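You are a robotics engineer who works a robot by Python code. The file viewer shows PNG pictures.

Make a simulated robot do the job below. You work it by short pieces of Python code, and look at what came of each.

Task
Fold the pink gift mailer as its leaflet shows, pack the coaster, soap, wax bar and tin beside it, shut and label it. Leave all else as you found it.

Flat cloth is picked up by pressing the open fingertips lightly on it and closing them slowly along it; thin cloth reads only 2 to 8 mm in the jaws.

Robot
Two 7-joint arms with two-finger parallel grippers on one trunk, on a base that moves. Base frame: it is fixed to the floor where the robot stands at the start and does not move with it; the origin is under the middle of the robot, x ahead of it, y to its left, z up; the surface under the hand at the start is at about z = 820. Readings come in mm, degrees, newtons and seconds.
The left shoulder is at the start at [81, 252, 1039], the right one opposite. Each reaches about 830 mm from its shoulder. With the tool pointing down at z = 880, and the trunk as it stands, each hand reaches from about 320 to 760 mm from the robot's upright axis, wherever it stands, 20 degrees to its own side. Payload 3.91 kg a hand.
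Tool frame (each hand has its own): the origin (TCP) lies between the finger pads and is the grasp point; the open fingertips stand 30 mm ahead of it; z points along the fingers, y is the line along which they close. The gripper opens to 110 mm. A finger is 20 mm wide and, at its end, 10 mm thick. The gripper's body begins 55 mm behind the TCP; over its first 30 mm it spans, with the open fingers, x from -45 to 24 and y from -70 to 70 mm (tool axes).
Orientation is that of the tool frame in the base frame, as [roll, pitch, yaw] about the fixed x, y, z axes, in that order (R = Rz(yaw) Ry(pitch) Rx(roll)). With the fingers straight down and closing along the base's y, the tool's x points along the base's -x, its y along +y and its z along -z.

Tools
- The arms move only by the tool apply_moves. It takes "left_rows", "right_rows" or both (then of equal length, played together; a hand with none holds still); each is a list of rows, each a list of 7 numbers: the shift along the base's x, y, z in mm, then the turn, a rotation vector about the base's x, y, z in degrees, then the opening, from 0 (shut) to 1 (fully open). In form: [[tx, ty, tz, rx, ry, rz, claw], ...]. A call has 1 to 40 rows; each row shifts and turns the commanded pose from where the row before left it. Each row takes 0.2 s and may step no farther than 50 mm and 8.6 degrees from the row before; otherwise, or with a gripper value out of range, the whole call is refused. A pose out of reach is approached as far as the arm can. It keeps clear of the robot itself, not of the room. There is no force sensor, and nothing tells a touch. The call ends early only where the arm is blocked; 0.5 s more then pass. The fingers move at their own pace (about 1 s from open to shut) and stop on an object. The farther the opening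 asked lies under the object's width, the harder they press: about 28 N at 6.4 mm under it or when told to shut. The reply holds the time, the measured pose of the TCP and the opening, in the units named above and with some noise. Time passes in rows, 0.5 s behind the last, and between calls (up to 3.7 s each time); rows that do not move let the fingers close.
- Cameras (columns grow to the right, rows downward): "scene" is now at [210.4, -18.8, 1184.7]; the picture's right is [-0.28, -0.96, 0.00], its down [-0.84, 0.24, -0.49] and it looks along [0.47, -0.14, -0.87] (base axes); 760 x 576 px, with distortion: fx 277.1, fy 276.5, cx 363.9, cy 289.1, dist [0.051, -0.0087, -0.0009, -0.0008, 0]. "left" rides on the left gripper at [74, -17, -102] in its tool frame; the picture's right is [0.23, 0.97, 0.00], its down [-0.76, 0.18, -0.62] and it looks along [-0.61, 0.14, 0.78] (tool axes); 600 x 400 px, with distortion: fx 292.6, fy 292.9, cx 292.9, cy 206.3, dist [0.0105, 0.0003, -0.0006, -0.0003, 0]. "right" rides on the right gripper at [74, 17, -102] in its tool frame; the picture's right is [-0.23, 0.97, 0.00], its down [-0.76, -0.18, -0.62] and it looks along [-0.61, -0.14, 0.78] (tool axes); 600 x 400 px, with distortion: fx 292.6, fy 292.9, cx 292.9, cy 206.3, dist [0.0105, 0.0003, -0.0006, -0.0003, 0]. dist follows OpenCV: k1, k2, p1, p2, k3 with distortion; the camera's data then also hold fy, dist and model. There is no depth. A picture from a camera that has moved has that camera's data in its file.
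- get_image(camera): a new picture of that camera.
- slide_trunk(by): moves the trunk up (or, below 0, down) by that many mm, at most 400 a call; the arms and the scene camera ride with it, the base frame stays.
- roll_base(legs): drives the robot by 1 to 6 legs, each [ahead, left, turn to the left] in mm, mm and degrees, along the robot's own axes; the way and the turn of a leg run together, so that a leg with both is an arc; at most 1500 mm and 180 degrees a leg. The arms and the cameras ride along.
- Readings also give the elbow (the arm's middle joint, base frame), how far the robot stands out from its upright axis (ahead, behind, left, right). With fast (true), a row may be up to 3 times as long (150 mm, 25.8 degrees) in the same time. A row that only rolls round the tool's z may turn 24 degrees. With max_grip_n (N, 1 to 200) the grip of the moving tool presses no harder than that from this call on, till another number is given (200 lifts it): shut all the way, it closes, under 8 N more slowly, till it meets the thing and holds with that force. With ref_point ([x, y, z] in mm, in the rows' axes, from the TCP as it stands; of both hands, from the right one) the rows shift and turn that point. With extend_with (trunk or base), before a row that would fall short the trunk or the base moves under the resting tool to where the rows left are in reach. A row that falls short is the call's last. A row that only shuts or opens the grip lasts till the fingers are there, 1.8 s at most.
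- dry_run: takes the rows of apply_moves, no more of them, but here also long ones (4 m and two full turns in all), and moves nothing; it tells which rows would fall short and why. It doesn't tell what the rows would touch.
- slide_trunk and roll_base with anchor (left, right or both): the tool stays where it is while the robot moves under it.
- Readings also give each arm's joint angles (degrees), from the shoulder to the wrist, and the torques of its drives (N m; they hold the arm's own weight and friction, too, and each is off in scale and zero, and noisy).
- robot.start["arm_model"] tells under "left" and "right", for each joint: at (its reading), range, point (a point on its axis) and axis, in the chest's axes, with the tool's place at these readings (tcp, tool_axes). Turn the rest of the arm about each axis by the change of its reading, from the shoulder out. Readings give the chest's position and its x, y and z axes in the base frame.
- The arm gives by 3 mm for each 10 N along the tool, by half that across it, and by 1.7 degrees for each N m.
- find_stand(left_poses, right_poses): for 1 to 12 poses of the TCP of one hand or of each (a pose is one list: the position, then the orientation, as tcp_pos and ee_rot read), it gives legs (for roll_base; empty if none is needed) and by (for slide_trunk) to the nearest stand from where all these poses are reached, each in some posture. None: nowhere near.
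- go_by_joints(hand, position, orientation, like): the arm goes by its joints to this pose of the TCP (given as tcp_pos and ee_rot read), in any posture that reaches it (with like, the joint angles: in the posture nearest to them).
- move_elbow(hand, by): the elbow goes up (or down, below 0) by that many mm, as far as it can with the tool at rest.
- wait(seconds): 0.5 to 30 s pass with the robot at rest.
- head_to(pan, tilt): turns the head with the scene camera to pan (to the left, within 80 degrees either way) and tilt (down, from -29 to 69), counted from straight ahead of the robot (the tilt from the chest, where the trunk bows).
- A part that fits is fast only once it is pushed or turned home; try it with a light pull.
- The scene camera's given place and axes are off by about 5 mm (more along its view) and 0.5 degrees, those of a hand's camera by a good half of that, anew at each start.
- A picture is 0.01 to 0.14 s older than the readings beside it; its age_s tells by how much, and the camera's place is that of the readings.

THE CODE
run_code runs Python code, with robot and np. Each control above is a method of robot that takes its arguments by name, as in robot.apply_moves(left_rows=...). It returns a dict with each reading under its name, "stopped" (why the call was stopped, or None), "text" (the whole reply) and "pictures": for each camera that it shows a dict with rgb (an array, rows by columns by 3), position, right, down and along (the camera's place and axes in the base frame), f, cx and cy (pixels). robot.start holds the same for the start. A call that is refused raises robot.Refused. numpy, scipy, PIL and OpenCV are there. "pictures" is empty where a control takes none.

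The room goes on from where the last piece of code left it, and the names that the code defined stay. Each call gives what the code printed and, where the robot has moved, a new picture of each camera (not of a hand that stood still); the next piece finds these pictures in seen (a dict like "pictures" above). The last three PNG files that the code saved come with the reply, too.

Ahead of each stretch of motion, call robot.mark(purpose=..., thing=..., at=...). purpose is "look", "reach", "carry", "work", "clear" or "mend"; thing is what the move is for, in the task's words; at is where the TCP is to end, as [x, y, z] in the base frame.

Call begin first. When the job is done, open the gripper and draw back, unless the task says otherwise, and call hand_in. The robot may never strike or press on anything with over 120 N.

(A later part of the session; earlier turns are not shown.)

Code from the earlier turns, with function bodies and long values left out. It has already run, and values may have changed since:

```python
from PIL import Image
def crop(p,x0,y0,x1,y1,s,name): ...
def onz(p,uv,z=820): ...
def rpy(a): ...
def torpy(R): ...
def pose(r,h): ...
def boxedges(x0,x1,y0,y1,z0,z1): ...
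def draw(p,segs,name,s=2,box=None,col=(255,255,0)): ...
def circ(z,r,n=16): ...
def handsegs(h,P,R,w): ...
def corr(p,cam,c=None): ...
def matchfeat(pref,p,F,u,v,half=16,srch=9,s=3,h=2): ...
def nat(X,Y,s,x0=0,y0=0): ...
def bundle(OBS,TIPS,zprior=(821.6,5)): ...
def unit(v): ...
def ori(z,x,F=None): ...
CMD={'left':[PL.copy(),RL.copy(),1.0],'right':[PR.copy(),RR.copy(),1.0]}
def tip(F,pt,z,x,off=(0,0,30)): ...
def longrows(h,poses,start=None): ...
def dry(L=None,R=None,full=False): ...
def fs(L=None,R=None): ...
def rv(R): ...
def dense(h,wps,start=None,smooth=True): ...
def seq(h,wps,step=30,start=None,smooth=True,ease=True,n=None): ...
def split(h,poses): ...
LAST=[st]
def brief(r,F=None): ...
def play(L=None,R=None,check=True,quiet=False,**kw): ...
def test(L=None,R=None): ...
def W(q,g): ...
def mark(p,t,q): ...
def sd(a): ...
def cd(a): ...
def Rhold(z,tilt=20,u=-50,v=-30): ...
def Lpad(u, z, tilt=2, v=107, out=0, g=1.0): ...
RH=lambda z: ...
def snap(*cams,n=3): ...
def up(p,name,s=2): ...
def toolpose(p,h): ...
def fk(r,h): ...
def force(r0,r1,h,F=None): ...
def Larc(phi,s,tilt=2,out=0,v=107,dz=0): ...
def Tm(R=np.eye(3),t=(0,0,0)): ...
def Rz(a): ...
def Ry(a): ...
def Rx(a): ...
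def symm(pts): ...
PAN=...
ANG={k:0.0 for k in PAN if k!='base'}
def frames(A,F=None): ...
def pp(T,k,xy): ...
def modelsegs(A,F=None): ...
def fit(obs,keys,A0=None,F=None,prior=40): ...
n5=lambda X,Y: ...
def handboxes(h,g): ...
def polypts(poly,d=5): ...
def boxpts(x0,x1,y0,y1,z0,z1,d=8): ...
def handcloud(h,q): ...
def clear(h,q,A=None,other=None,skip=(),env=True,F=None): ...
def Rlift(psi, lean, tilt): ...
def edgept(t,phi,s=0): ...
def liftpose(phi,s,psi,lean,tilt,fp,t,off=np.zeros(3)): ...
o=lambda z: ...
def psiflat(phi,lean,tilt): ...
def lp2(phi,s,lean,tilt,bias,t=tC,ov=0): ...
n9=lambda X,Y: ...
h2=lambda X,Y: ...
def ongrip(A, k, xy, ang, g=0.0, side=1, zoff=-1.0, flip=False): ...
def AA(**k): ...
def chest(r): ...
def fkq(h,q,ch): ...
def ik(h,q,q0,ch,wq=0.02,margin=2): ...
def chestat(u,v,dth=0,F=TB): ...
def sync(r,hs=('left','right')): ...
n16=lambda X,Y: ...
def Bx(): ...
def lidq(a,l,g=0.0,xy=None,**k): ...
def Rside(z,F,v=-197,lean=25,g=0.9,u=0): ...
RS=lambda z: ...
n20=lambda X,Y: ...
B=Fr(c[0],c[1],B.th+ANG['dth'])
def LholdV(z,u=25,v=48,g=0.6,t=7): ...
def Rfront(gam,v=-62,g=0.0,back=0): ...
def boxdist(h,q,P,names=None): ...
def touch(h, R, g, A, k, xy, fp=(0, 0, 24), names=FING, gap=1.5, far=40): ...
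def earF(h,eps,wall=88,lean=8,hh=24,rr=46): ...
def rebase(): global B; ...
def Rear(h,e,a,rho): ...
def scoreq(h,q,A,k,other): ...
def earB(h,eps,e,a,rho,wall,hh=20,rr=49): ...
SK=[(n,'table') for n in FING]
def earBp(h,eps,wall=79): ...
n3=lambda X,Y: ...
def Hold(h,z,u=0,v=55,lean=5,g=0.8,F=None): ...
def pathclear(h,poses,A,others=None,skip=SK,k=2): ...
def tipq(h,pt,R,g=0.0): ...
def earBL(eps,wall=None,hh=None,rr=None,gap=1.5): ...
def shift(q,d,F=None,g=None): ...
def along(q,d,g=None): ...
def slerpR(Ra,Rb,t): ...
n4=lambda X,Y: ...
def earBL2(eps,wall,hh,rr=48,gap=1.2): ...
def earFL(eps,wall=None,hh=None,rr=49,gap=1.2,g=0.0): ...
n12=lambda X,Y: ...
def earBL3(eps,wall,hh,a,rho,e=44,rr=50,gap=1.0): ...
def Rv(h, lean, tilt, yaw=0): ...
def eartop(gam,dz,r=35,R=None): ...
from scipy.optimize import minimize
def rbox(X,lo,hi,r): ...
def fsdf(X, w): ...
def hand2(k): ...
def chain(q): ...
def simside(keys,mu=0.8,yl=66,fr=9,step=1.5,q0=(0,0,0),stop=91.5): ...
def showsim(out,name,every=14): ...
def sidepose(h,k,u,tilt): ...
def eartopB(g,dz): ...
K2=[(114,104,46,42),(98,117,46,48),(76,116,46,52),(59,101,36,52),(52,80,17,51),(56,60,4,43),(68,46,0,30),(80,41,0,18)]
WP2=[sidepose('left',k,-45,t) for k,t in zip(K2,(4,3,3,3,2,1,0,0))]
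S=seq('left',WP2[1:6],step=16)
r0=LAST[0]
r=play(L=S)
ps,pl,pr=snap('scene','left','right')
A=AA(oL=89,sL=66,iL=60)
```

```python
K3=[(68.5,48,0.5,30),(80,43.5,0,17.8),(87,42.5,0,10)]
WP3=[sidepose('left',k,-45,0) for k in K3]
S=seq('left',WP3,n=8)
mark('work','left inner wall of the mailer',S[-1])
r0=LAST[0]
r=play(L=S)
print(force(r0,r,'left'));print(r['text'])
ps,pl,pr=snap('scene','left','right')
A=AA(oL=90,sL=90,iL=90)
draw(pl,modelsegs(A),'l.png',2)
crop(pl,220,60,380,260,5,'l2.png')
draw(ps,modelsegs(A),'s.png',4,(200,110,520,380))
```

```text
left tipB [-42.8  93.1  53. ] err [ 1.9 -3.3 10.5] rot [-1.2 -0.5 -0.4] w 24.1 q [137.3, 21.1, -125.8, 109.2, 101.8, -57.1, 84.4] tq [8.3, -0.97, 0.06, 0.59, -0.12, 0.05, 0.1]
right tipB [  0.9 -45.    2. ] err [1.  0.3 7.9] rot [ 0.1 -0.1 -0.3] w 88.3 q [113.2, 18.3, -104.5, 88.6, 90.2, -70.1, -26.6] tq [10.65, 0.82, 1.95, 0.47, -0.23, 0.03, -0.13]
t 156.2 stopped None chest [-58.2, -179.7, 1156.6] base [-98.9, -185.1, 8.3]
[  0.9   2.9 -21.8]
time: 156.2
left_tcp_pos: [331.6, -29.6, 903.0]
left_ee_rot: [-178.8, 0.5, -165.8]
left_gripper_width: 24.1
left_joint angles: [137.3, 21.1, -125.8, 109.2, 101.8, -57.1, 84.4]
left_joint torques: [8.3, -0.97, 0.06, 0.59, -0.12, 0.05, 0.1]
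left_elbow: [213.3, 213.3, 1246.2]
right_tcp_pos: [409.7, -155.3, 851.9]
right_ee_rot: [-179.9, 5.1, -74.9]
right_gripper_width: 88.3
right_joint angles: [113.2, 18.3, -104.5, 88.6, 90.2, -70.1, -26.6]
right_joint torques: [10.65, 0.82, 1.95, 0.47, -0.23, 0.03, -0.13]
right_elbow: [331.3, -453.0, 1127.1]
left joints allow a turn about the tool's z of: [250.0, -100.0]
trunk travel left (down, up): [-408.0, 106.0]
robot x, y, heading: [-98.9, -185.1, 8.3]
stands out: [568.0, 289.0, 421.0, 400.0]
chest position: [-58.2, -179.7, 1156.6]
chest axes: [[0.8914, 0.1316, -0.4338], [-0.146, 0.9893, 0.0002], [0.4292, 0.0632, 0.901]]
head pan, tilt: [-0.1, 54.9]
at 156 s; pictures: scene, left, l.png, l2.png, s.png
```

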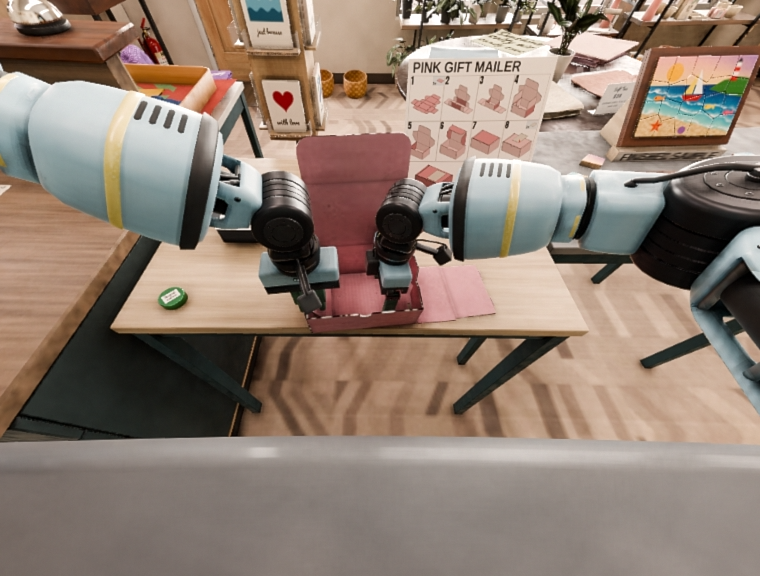

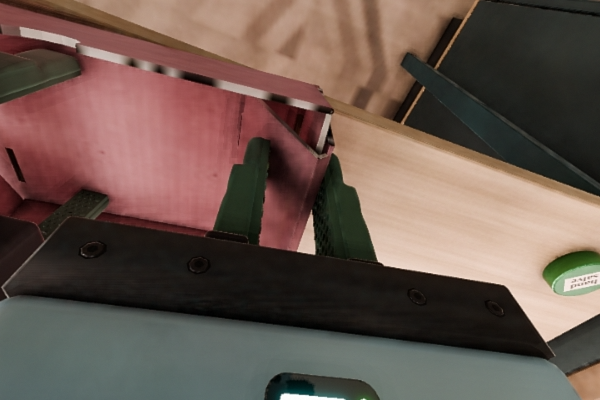

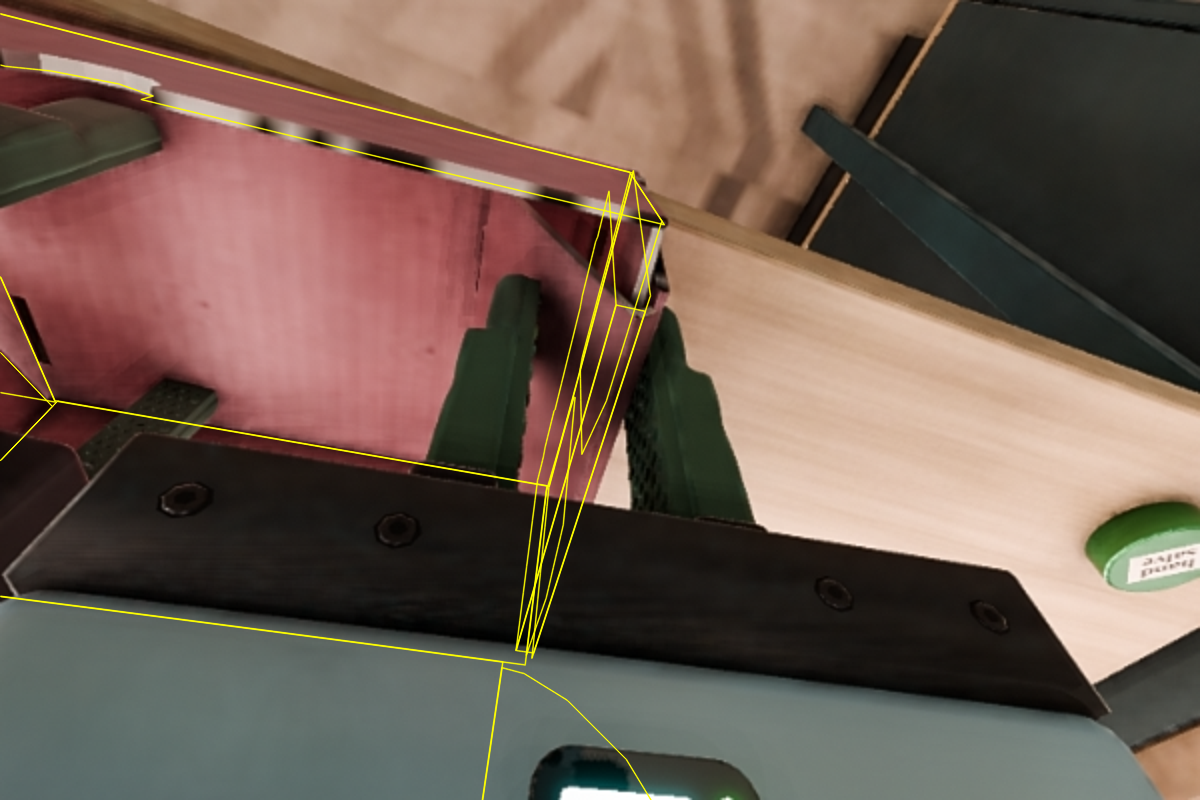

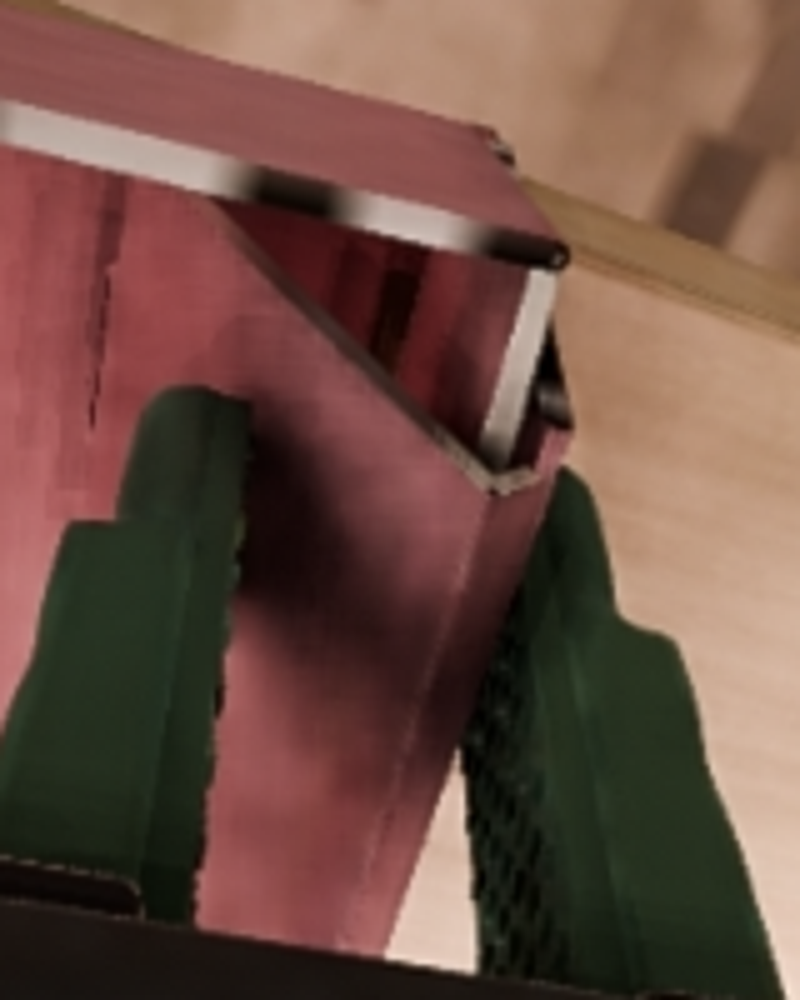

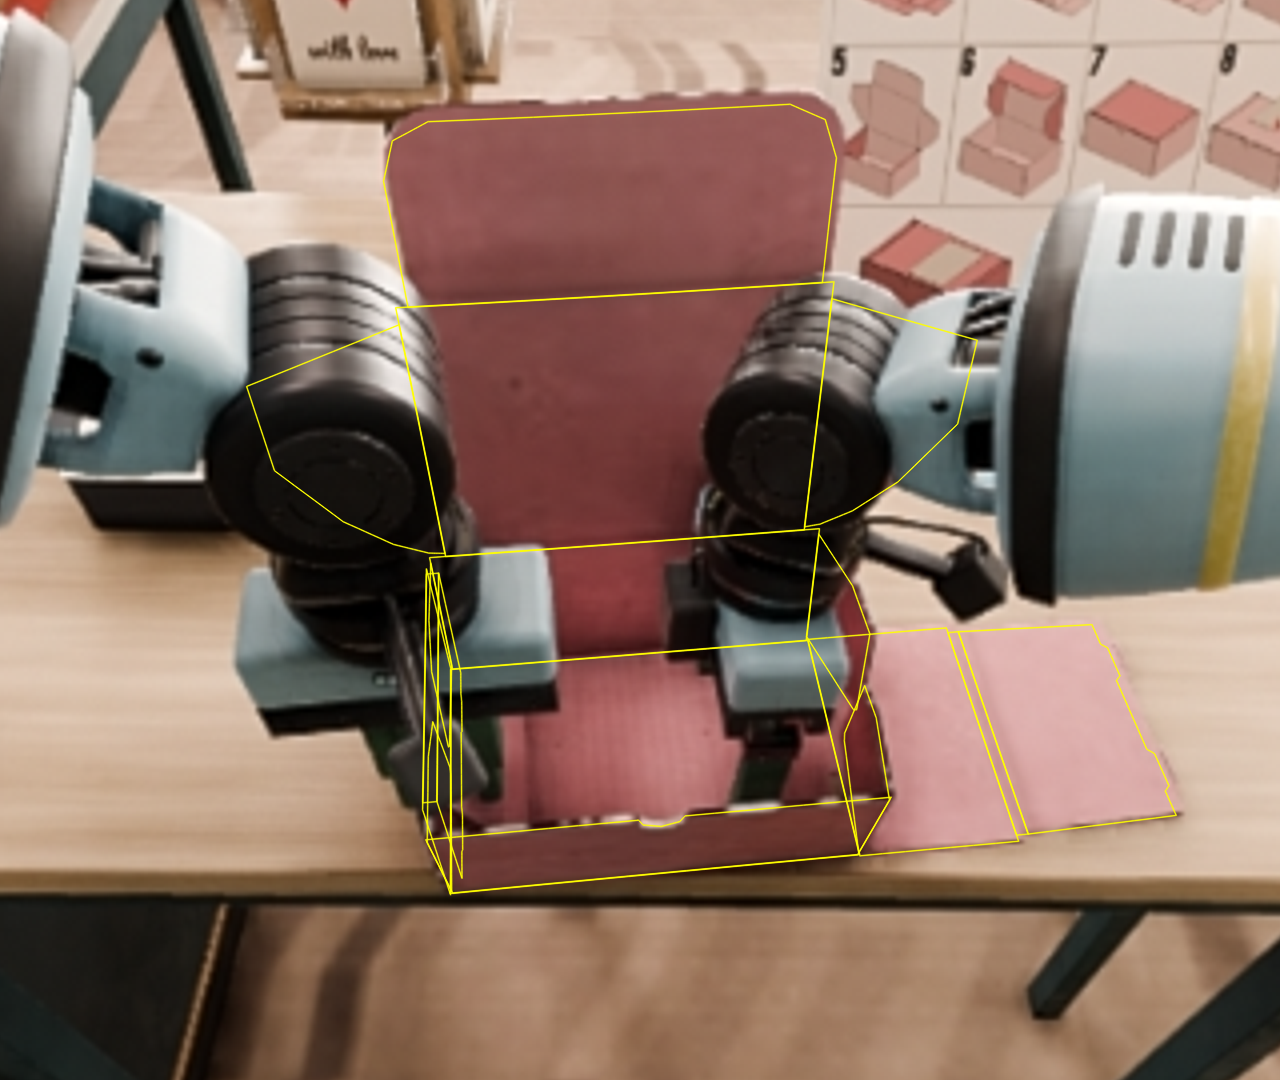

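```python
pl=snap('left',n=8)[0]
crop(pl,295,100,345,170,16,'l2.png')
im=np.array(Image.open('l2.png')).astype(float);im=255*(im/255)**0.6;Image.fromarray(im.astype(np.uint8)).save('l2.png')
crop(pl,200,80,345,260,6,'l.png')
im=np.array(Image.open('l.png')).astype(float);im=255*(im/255)**0.6;Image.fromarray(im.astype(np.uint8)).save('l.png')
crop(ps,290,225,370,340,9,'s.png')
```

```text
at 156 s; pictures: l2.png, l.png, s.png
```

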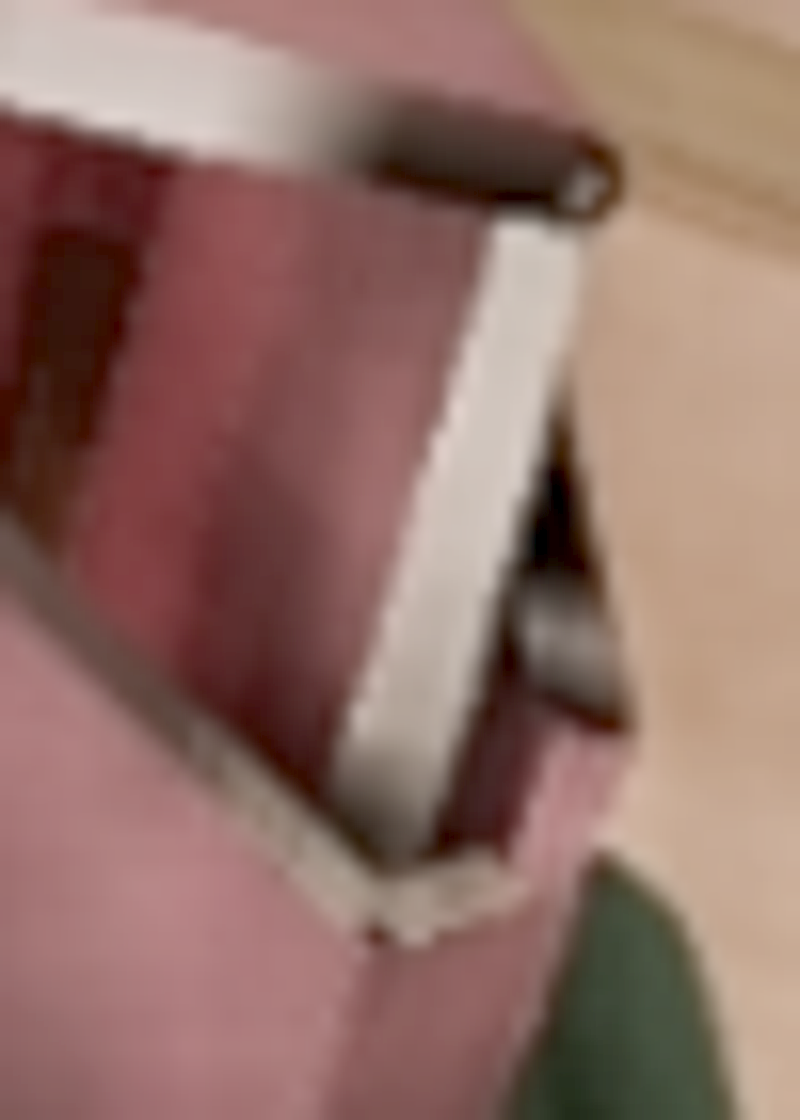

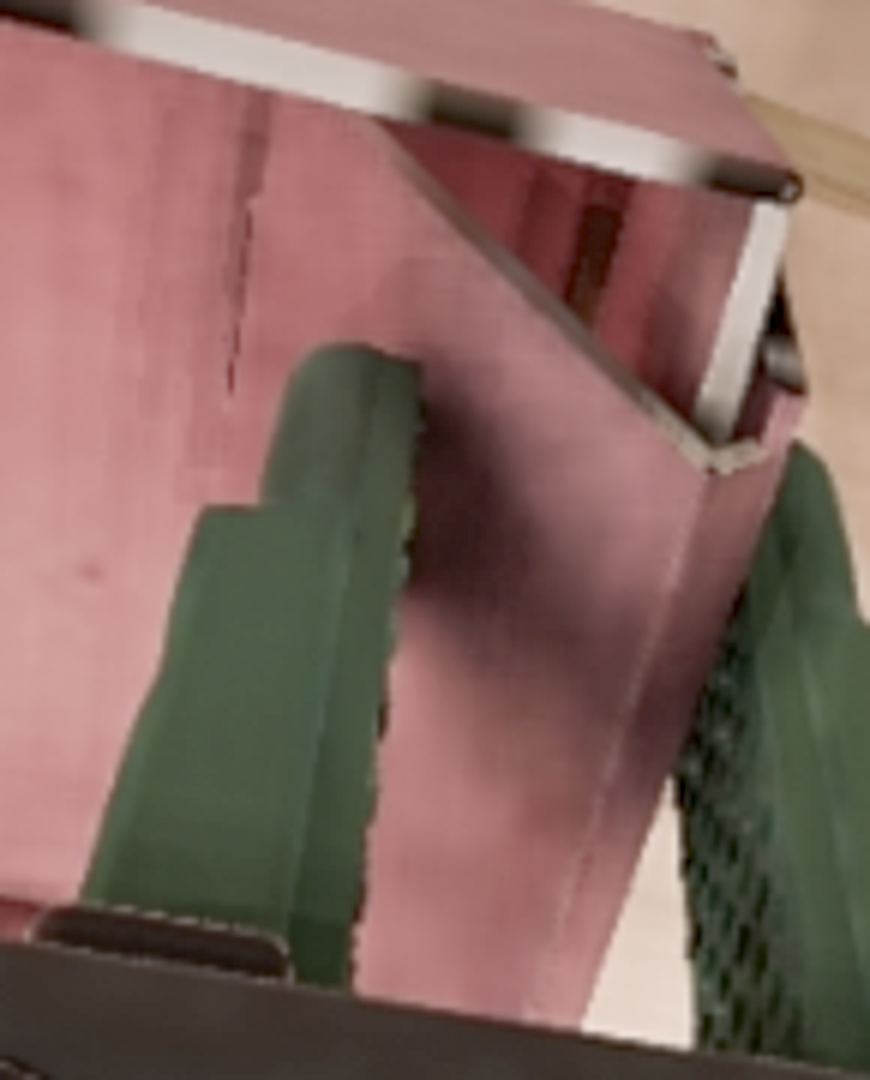

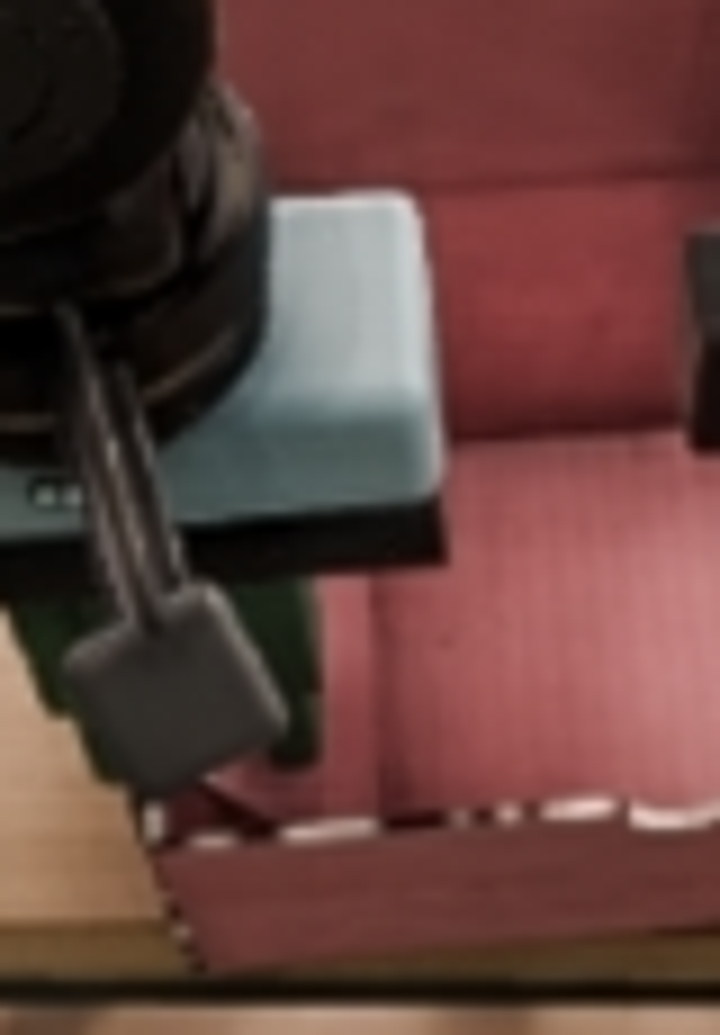

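```python
def simside2(keys,mu=1.0,M=0.35,yl=70,fr=9,step=0.8,q0=(89,66,60),ref0=(20,0,0),stop=91.5,show=4):
    un=M/79*np.pi/180*1000  # N per (unit/mm)
    keys=np.array(keys,float);dl=np.r_[0,np.cumsum(np.abs(np.diff(keys,axis=0)).max(1))]
    ts=np.arange(0,dl[-1]+step,step);K=np.stack([np.interp(ts,dl,keys[:,i]) for i in range(4)],1)
    x=np.r_[q0,0,0,0].astype(float);ref=np.array(ref0,float);KP=100.0;Xp=None;N=np.zeros(len(chain(q0)));Tn=np.zeros((len(N),2));out=[]
    for j,k in enumerate(K):
        o0,yt,zt,w0=hand2(k);Mx=np.c_[yt,zt];xp=x.copy()
        def geo(x):
            w=w0+x[5]/2;P=chain(x[:3]);X=(P-o0-x[3:5])@Mx;return P,X,w
        rel=lambda X,w:np.stack([X[:,0]-np.sign(X[:,0])*w,X[:,1]],1)
        def E(x):
            q=x[:3];P,X,w=geo(x);d=np.maximum(0,1.2-fsdf(X,w))
            e=0.5*((q-ref)**2).sum()+fr*np.sqrt((q-xp[:3])**2+0.01).sum()+0.5*KP*(d**2).sum()+20*max(0,q[0]-stop)**2+20*(np.minimum(0,q+10)**2).sum()
            e+=0.5*KP*3*(np.minimum(0,P[:,1]-1.6)**2).sum()+50*max(0,q[1]+q[2]-180)**2
            a=abs(x[5]);e+=(0.5*6.7*x[3]**2+0.5*3.3*x[4]**2+(0.5*4.4*a*a if a<6.4 else 90+28.2*(a-6.4)))/un
            if Xp is not None: e+=mu*(N*np.sqrt((((rel(X,w)-Xp)*Tn).sum(1))**2+0.002)).sum()
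            return e
        for it in range(4):
            x=minimize(E,x,method='BFGS',options=dict(maxiter=40)).x
            P,X,w=geo(x);s=fsdf(X,w);N=0.5*N+0.5*KP*np.maximum(0,1.2-s)
            g=np.stack([fsdf(X+[.05,0],w)-s,fsdf(X+[0,.05],w)-s],1);g/=np.linalg.norm(g,axis=1)[:,None]+1e-9;Tn=np.c_[-g[:,1],g[:,0]]
        Xp=rel(X,w);ref=np.maximum(ref,x[:3]-yl)
        if j%show==0 or j==len(K)-1: print(np.round(k,1),'ang',np.round(x[:3]),'dv,dz,dop',np.round(x[3:],1),'N',np.round([N[41:].sum()*un,N[:41].sum()*un],1))
for mu,M in((1.0,0.35),(1.6,0.45)):
    print(mu,M);simside2([(56,60,4,43)]+K3,mu,M,show=6)
```

```text
1.0 0.35
[56. 60.  4. 43.] ang [87. 65. 60.] dv,dz,dop [0.2 1.2 0.8] N [6.7 3.8]
[60.6 55.6  2.7 38.2] ang [87. 65. 64.] dv,dz,dop [0.2 3.6 2.1] N [8.9 9.7]
[65.2 51.1  1.4 33.4] ang [88. 69. 69.] dv,dz,dop [0.1 3.5 2. ] N [9.  8.7]
[69.8 47.5  0.4 28.6] ang [88. 70. 76.] dv,dz,dop [0.1 3.2 2.4] N [11.9 10.7]
[74.3 45.7  0.2 23.8] ang [88. 71. 81.] dv,dz,dop [0.1 3.1 2.4] N [11.7 10.6]
[78.9 43.9  0.  19. ] ang [88. 71. 88.] dv,dz,dop [0.1 2.7 2.5] N [13.5 11.5]
[83.2 43.   0.  14.2] ang [89. 71. 96.] dv,dz,dop [0.1 2.  2.5] N [10.9 11.4]
[87.  42.5  0.  10. ] ang [ 89.  71. 102.] dv,dz,dop [0.1 1.8 2.2] N [ 9.3 10.2]
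1.6 0.45
[56. 60.  4. 43.] ang [88. 65. 59.] dv,dz,dop [0.1 2.1 0.3] N [7.7 1.5]
[60.6 55.6  2.7 38.2] ang [87. 66. 62.] dv,dz,dop [0.3 5.1 3.3] N [10.7 14.7]
[65.2 51.1  1.4 33.4] ang [87. 66. 67.] dv,dz,dop [0.3 7.9 3.3] N [10.7 15.3]
[69.8 47.5  0.4 28.6] ang [88. 71. 71.] dv,dz,dop [0.1 7.  2.9] N [10.7 12.8]
[74.3 45.7  0.2 23.8] ang [87. 71. 77.] dv,dz,dop [0.2 7.4 3.7] N [12.9 16.8]
[78.9 43.9  0.  19. ] ang [88. 71. 85.] dv,dz,dop [0.3 7.5 3.7] N [14.8 17.9]
[83.2 43.   0.  14.2] ang [88. 71. 93.] dv,dz,dop [0.2 6.7 3.5] N [18.1 16.1]
[87.  42.5  0.  10. ] ang [ 88.  71. 100.] dv,dz,dop [0.2 6.1 3.4] N [21.6 15.8]
at 156 s; pictures: none, as the robot has not moved
```

```python
ANG.update(back=80.5,front=79.7,oL=88,sL=62,iL=72)
def earpt(k,gam,r=34):
    sg={'eFR':1,'eBR':1,'eFL':1,'eBL':-1}[k];A=AA(**{('front' if k[1]=='F' else 'back'):gam})
    sg=np.sign(PAN[k][3][3][1])
    return B.l(pp(frames(A),k,(r,sg*(75-2.5*r/41)))[0])
def twoears(h,gf,gb,dz):
    S_='R' if h=='right' else 'L';s=-1 if h=='right' else 1
    a=earpt('eF'+S_,gf);b=earpt('eB'+S_,gb);m=(a+b)/2;R=ori((0,0,-1),(0,s,0),B)
    return (B.w([m[0],m[1]-s*1.0,m[2]+dz])-R@np.array([0,0,30.]),R,(b[0]-a[0])/110)
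print(earpt('eFR',79.7),earpt('eBR',80.5),earpt('eFR',88),earpt('eBR',88))
ql=sidepose('left',(60,57,3,39.5),-45,1)
SLr=seq('left',[ql],n=4,ease=False)
qp=twoears('right',79.7,80.5,11)
c=tuple(CMD['right'])
Rw=[shift(c,(0,0,14)),Hold('right',60,v=62,lean=4,g=0.8),shift(qp,(0,22,4)),qp]
SR=[c]*4+seq('right',Rw,step=32)
pathclear('right',SR[3:],AA(),[ql],k=2)
print(clear('right',twoears('right',88,88,0),AA(front=88,back=88),other=ql,skip=SK)[:7])
test(L=SLr,R=SR+[twoears('right',88,88,-3)])
```

```text
[ -48.95003759 -102.07988959   79.41950601] [  48.60513637 -107.39346185   79.00401649] [ -37.92945913 -102.07988959   75.66676483] [  38.67893227 -107.39346185   75.64059265]
0 [ -0. -45.  -6.] 0.8 [(-4.4, 'f-tip', 'base'), (-2.7, 'f+tip', 'base')]
1 [ -0. -45.   3.] 0.8 [(0.6, 'f-tip', 'base'), (0.8, 'f+tip', 'base')]
2 [ -0. -46.  22.] 0.8 [(16.6, 'f-', 'back'), (17.2, 'f+', 'front')]
3 [ -0. -50.  48.] 0.8 [(20.8, 'f-', 'back'), (21.0, 'rail', 'lid')]
4 [ -0. -58.  72.] 0.82 [(23.2, 'f-', 'lid'), (24.3, 'rail', 'lid')]
5 [ -0. -77.  93.] 0.88 [(20.3, 'f+tip', 'eFR'), (23.2, 'f-', 'lid')]
6 [ -0. -94.  93.] 0.89 [(13.7, 'f+tip', 'eFR'), (14.6, 'f-tip', 'eBR')]
7 [  -0. -104.   90.] 0.89 [(10.7, 'f+tip', 'eFR'), (11.2, 'f-tip', 'eBR')]
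[(-0.3, 'f+tip', 'eFR'), (-0.2, 'f-tip', 'eBR'), (3.7, 'rail', 'lid'), (3.7, 'rail', 'wR'), (5.7, 'body', 'lid'), (5.7, 'body', 'wR'), (7.8, 'body', 'tuck')]
12 every row is in reach
at 156 s; pictures: scene
```

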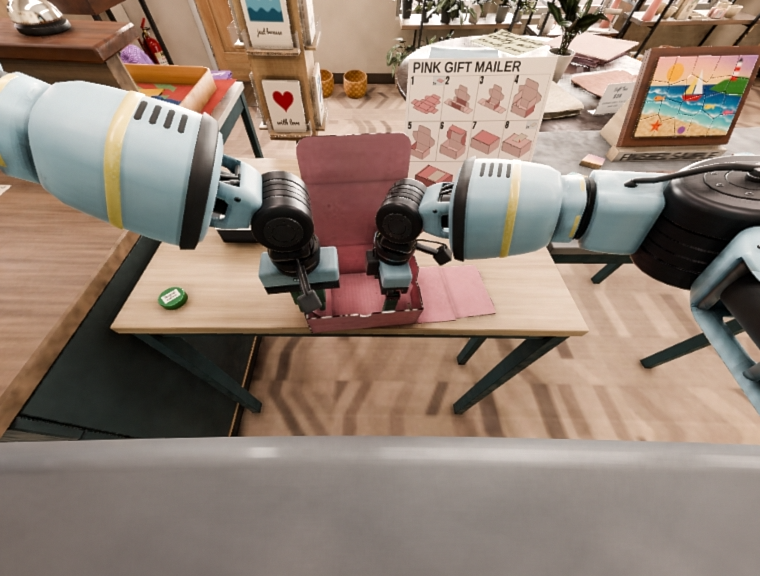

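```python
mark('mend','front and back walls of the mailer, which lean out and block the inner wall',qp)
r=play(L=SLr,R=SR)
ps,pl,pr=snap('scene','left','right')
draw(pl,modelsegs(ANG),'l.png',2)
draw(pr,modelsegs(ANG),'r.png',2)
draw(ps,modelsegs(ANG),'s.png',4,(200,110,520,380))
```

```text
left tipB [-41.8  83.3  54. ] err [ 3.  -1.3 -1.8] rot [-0.2 -0.3  0.1] w 39.9 q [138.0, 21.6, -124.6, 110.2, 100.9, -56.1, 86.0] tq [16.2, -0.18, 7.02, -0.78, 0.04, 0.26, 0.07]
right tipB [   1.2 -103.5   91.2] err [1.5 0.2 1. ] rot [0.1 0.1 0. ] w 97.6 q [123.3, 25.8, -101.5, 95.2, 95.7, -81.0, -27.9] tq [18.77, 0.43, 9.14, -1.18, -0.03, -0.07, -0.06]
t 159.7 stopped None chest [-54.8, -180.0, 1151.7] base [-98.9, -185.1, 8.3]
at 160 s; pictures: scene, right, left, l.png, r.png, s.png
```

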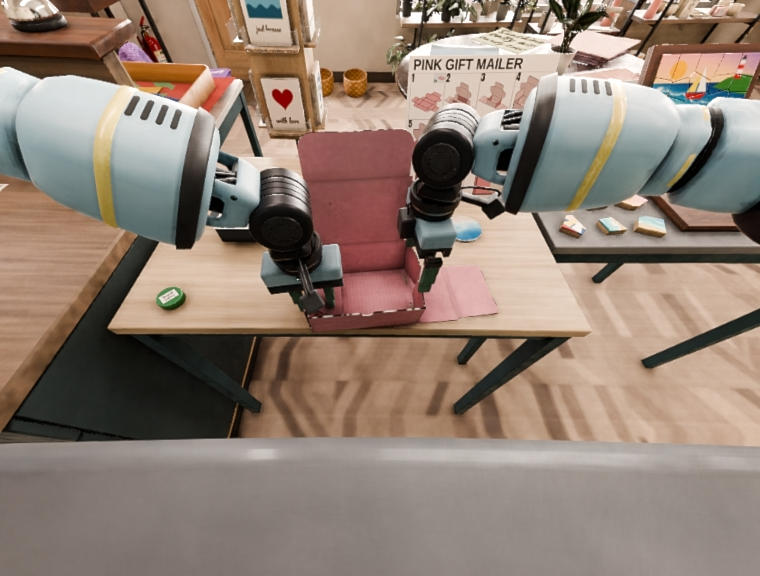

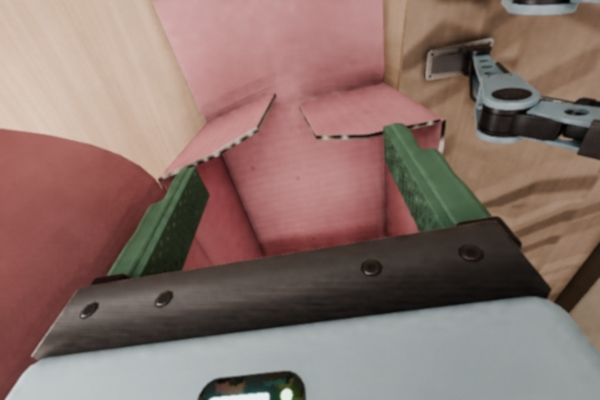

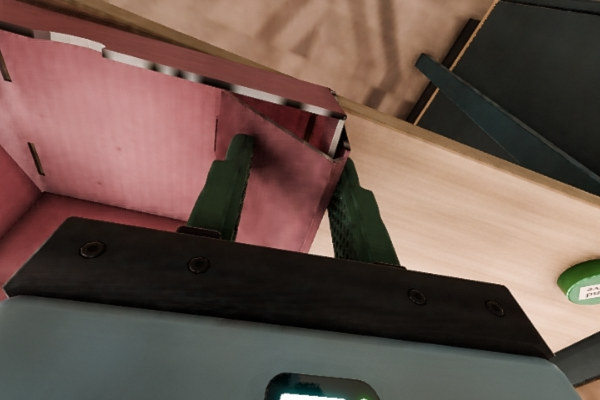

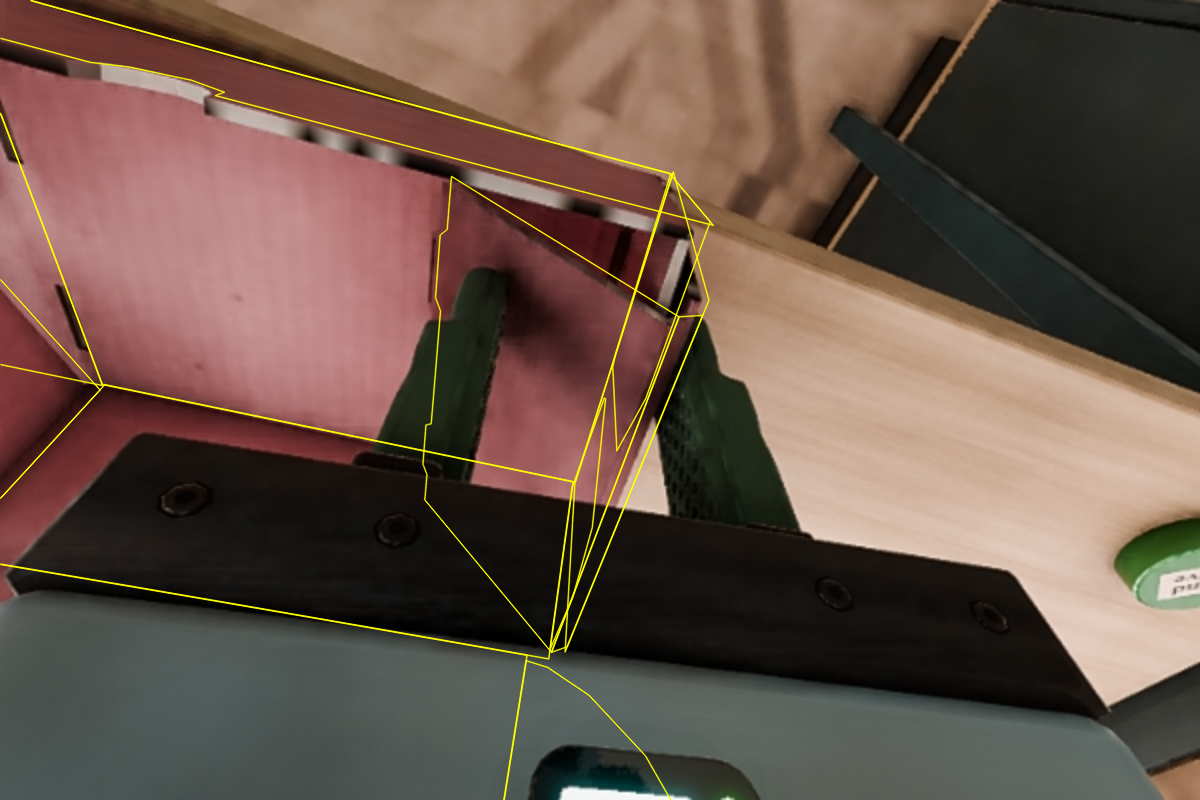

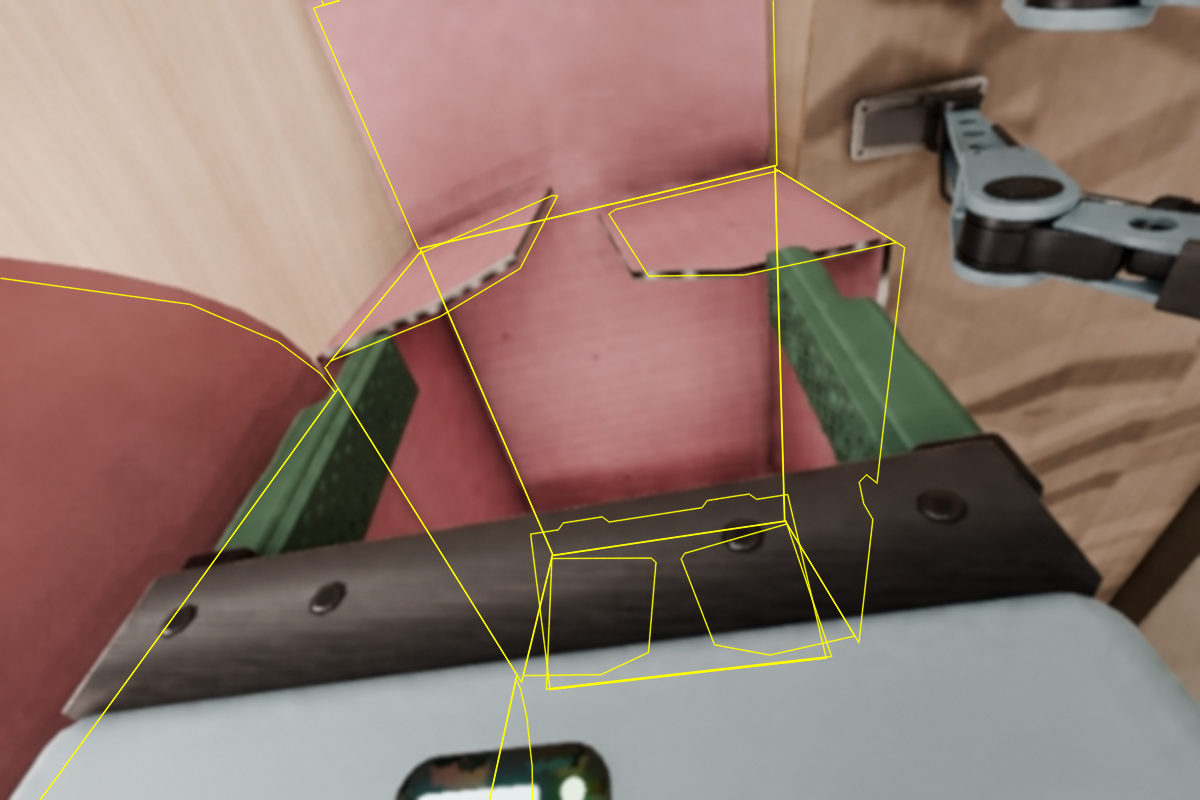

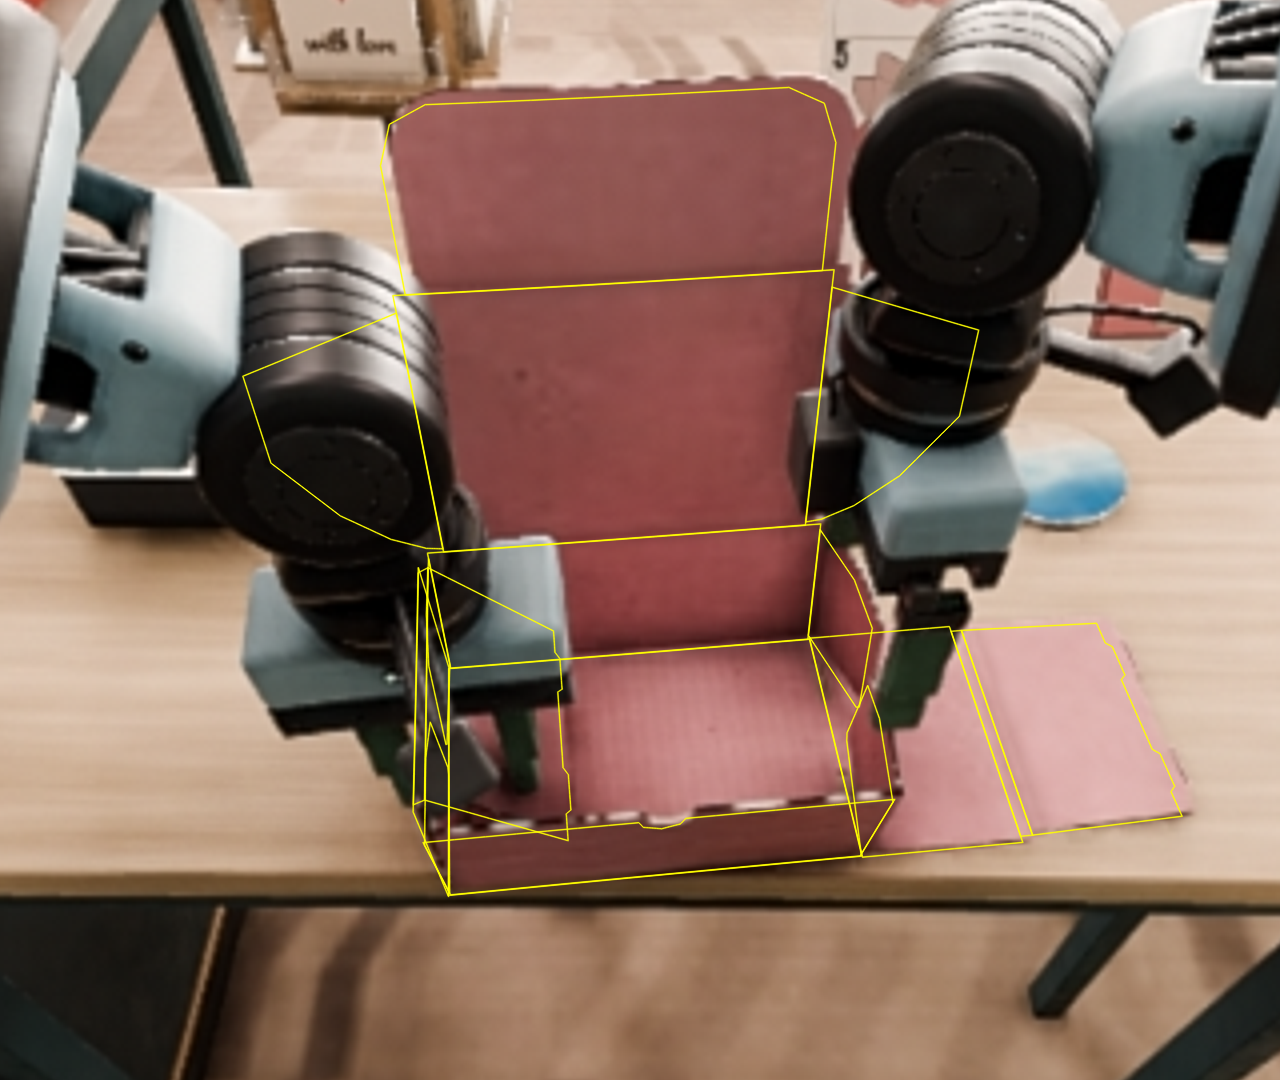

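```python
def frames(A,F=None):
    F=F or B;t=A.get('tl',0);pv=-101 if t>=0 else 101
    T={'base':Tm(F.R,F.c)@Tm(Rz(A['dth']),(A['du'],A['dv'],1.6+A.get('dz',0)))@Tm(np.eye(3),(0,pv,0))@Tm(Rx(t),(0,0,0))@Tm(np.eye(3),(0,-pv,0))}
    for k,(par,o,yaw,_) in PAN.items():
        if par: T[k]=T[par]@Tm(Rz(yaw),(*o,0))@Tm(Ry(-A[k]))
    return T
ANG.update(tl=0,dz=0)
obs=[(pr,'eFR',(64,-60),h2(633,275)),(pr,'eFR',(64,-6),h2(600,217)),(pr,'front',(78.5,100),h2(888,243)),(pr,'eBR',(64,60),h2(516,258)),(pr,'eBR',(64,6),h2(551,190)),(pr,'back',(78.5,-100),h2(319,360)),
     (pr,'base',(-69.3,-101),h2(768,163)),(ps,'iR',(77,-63.5),n4(1193,811)),(ps,'front',(78.5,100),n4(903,792)),(ps,'lid',(133,-92),n4(849,264)),(pl,'front',(78.5,-100),h2(692,234)),(pl,'base',(69.3,-101),h2(88,381))]
A=fit(obs,['front','back','eFR','eBR','du','dv','dth','tl'],AA(tl=0.5))
draw(pl,modelsegs(A),'l.png',2)
draw(pr,modelsegs(A),'r.png',2)
```

```text
{'front': 81.0, 'back': 81.8, 'eFR': 89.0, 'eBR': 77.9, 'du': 1.7, 'dv': -2.9, 'dth': 0.2, 'tl': -0.0} res [[0.7, 0.6], [0.6, -1.7], [1.1, -1.9], [-0.0, 0.7], [-0.1, -0.7], [-0.0, 0.6], [0.2, -2.6], [-1.8, -0.2], [-0.9, -0.5], [-2.1, 1.8], [-0.4, 1.3], [4.2, 2.7]]
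at 160 s; pictures: l.png, r.png
```

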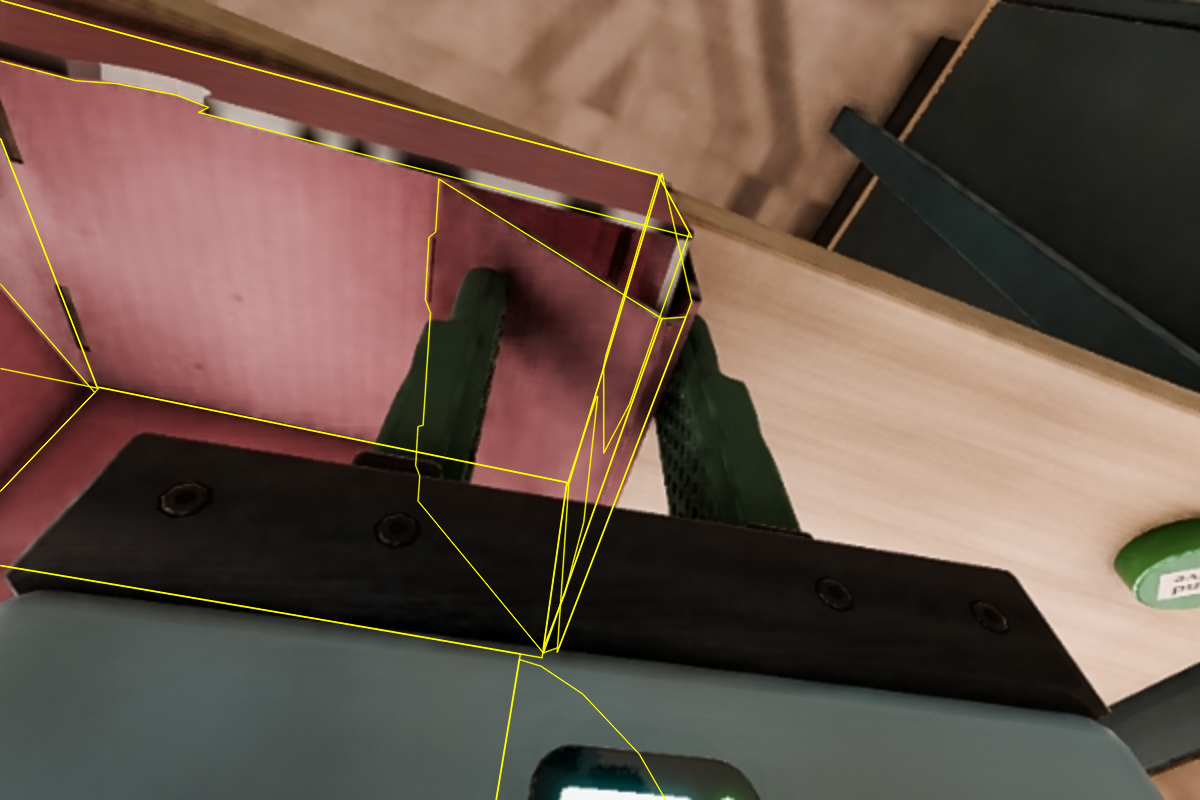

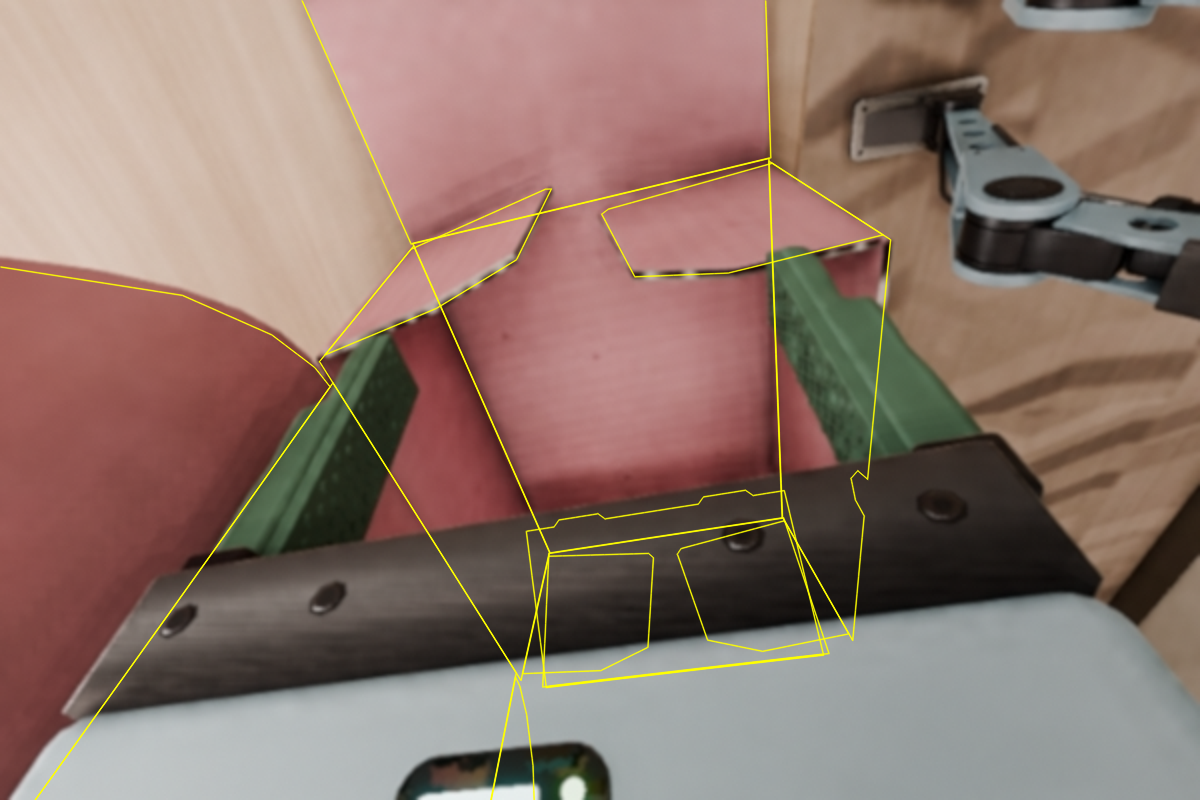

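```python
ANG.update(front=81,back=81.5,eFR=88.5,eBR=78,du=0.4,dv=-2.9,dth=0.1)
S=[twoears('right',81,81.5,d) for d in(4,-1.5,-4)]+[twoears('right',g,g,-4) for g in(83,85,87,88.5,89)]
mark('work','front and back walls of the mailer',S[-1])
r0=LAST[0]
r=play(R=S)
print(force(r0,r,'right'))
ps,pl,pr=snap('scene','left','right')
A=AA(front=88,back=88)
draw(pl,modelsegs(A),'l.png',2)
draw(pr,modelsegs(A),'r.png',2)
```

```text
left tipB [-43.7  83.4  53.9] err [ 1.1 -1.2 -1.9] rot [-0.2 -0.3  0. ] w 39.9 q [137.9, 21.6, -124.8, 110.3, 100.6, -55.9, 86.1] tq [16.15, 0.04, 7.43, -0.41, 0.19, 0.29, 0.11]
right tipB [   2.1 -105.1   77.3] err [0.9 0.8 6.2] rot [ 0.1 -0.5 -0.1] w 73.1 q [121.7, 26.0, -101.9, 95.0, 93.9, -79.9, -27.9] tq [12.02, 0.93, 4.08, -0.14, -0.14, -0.02, -0.15]
t 162.8 stopped None chest [-53.6, -179.7, 1153.1] base [-98.9, -185.1, 8.3]
[  0.   -0.2 -15. ]
at 163 s; pictures: scene, right, l.png, r.png
```

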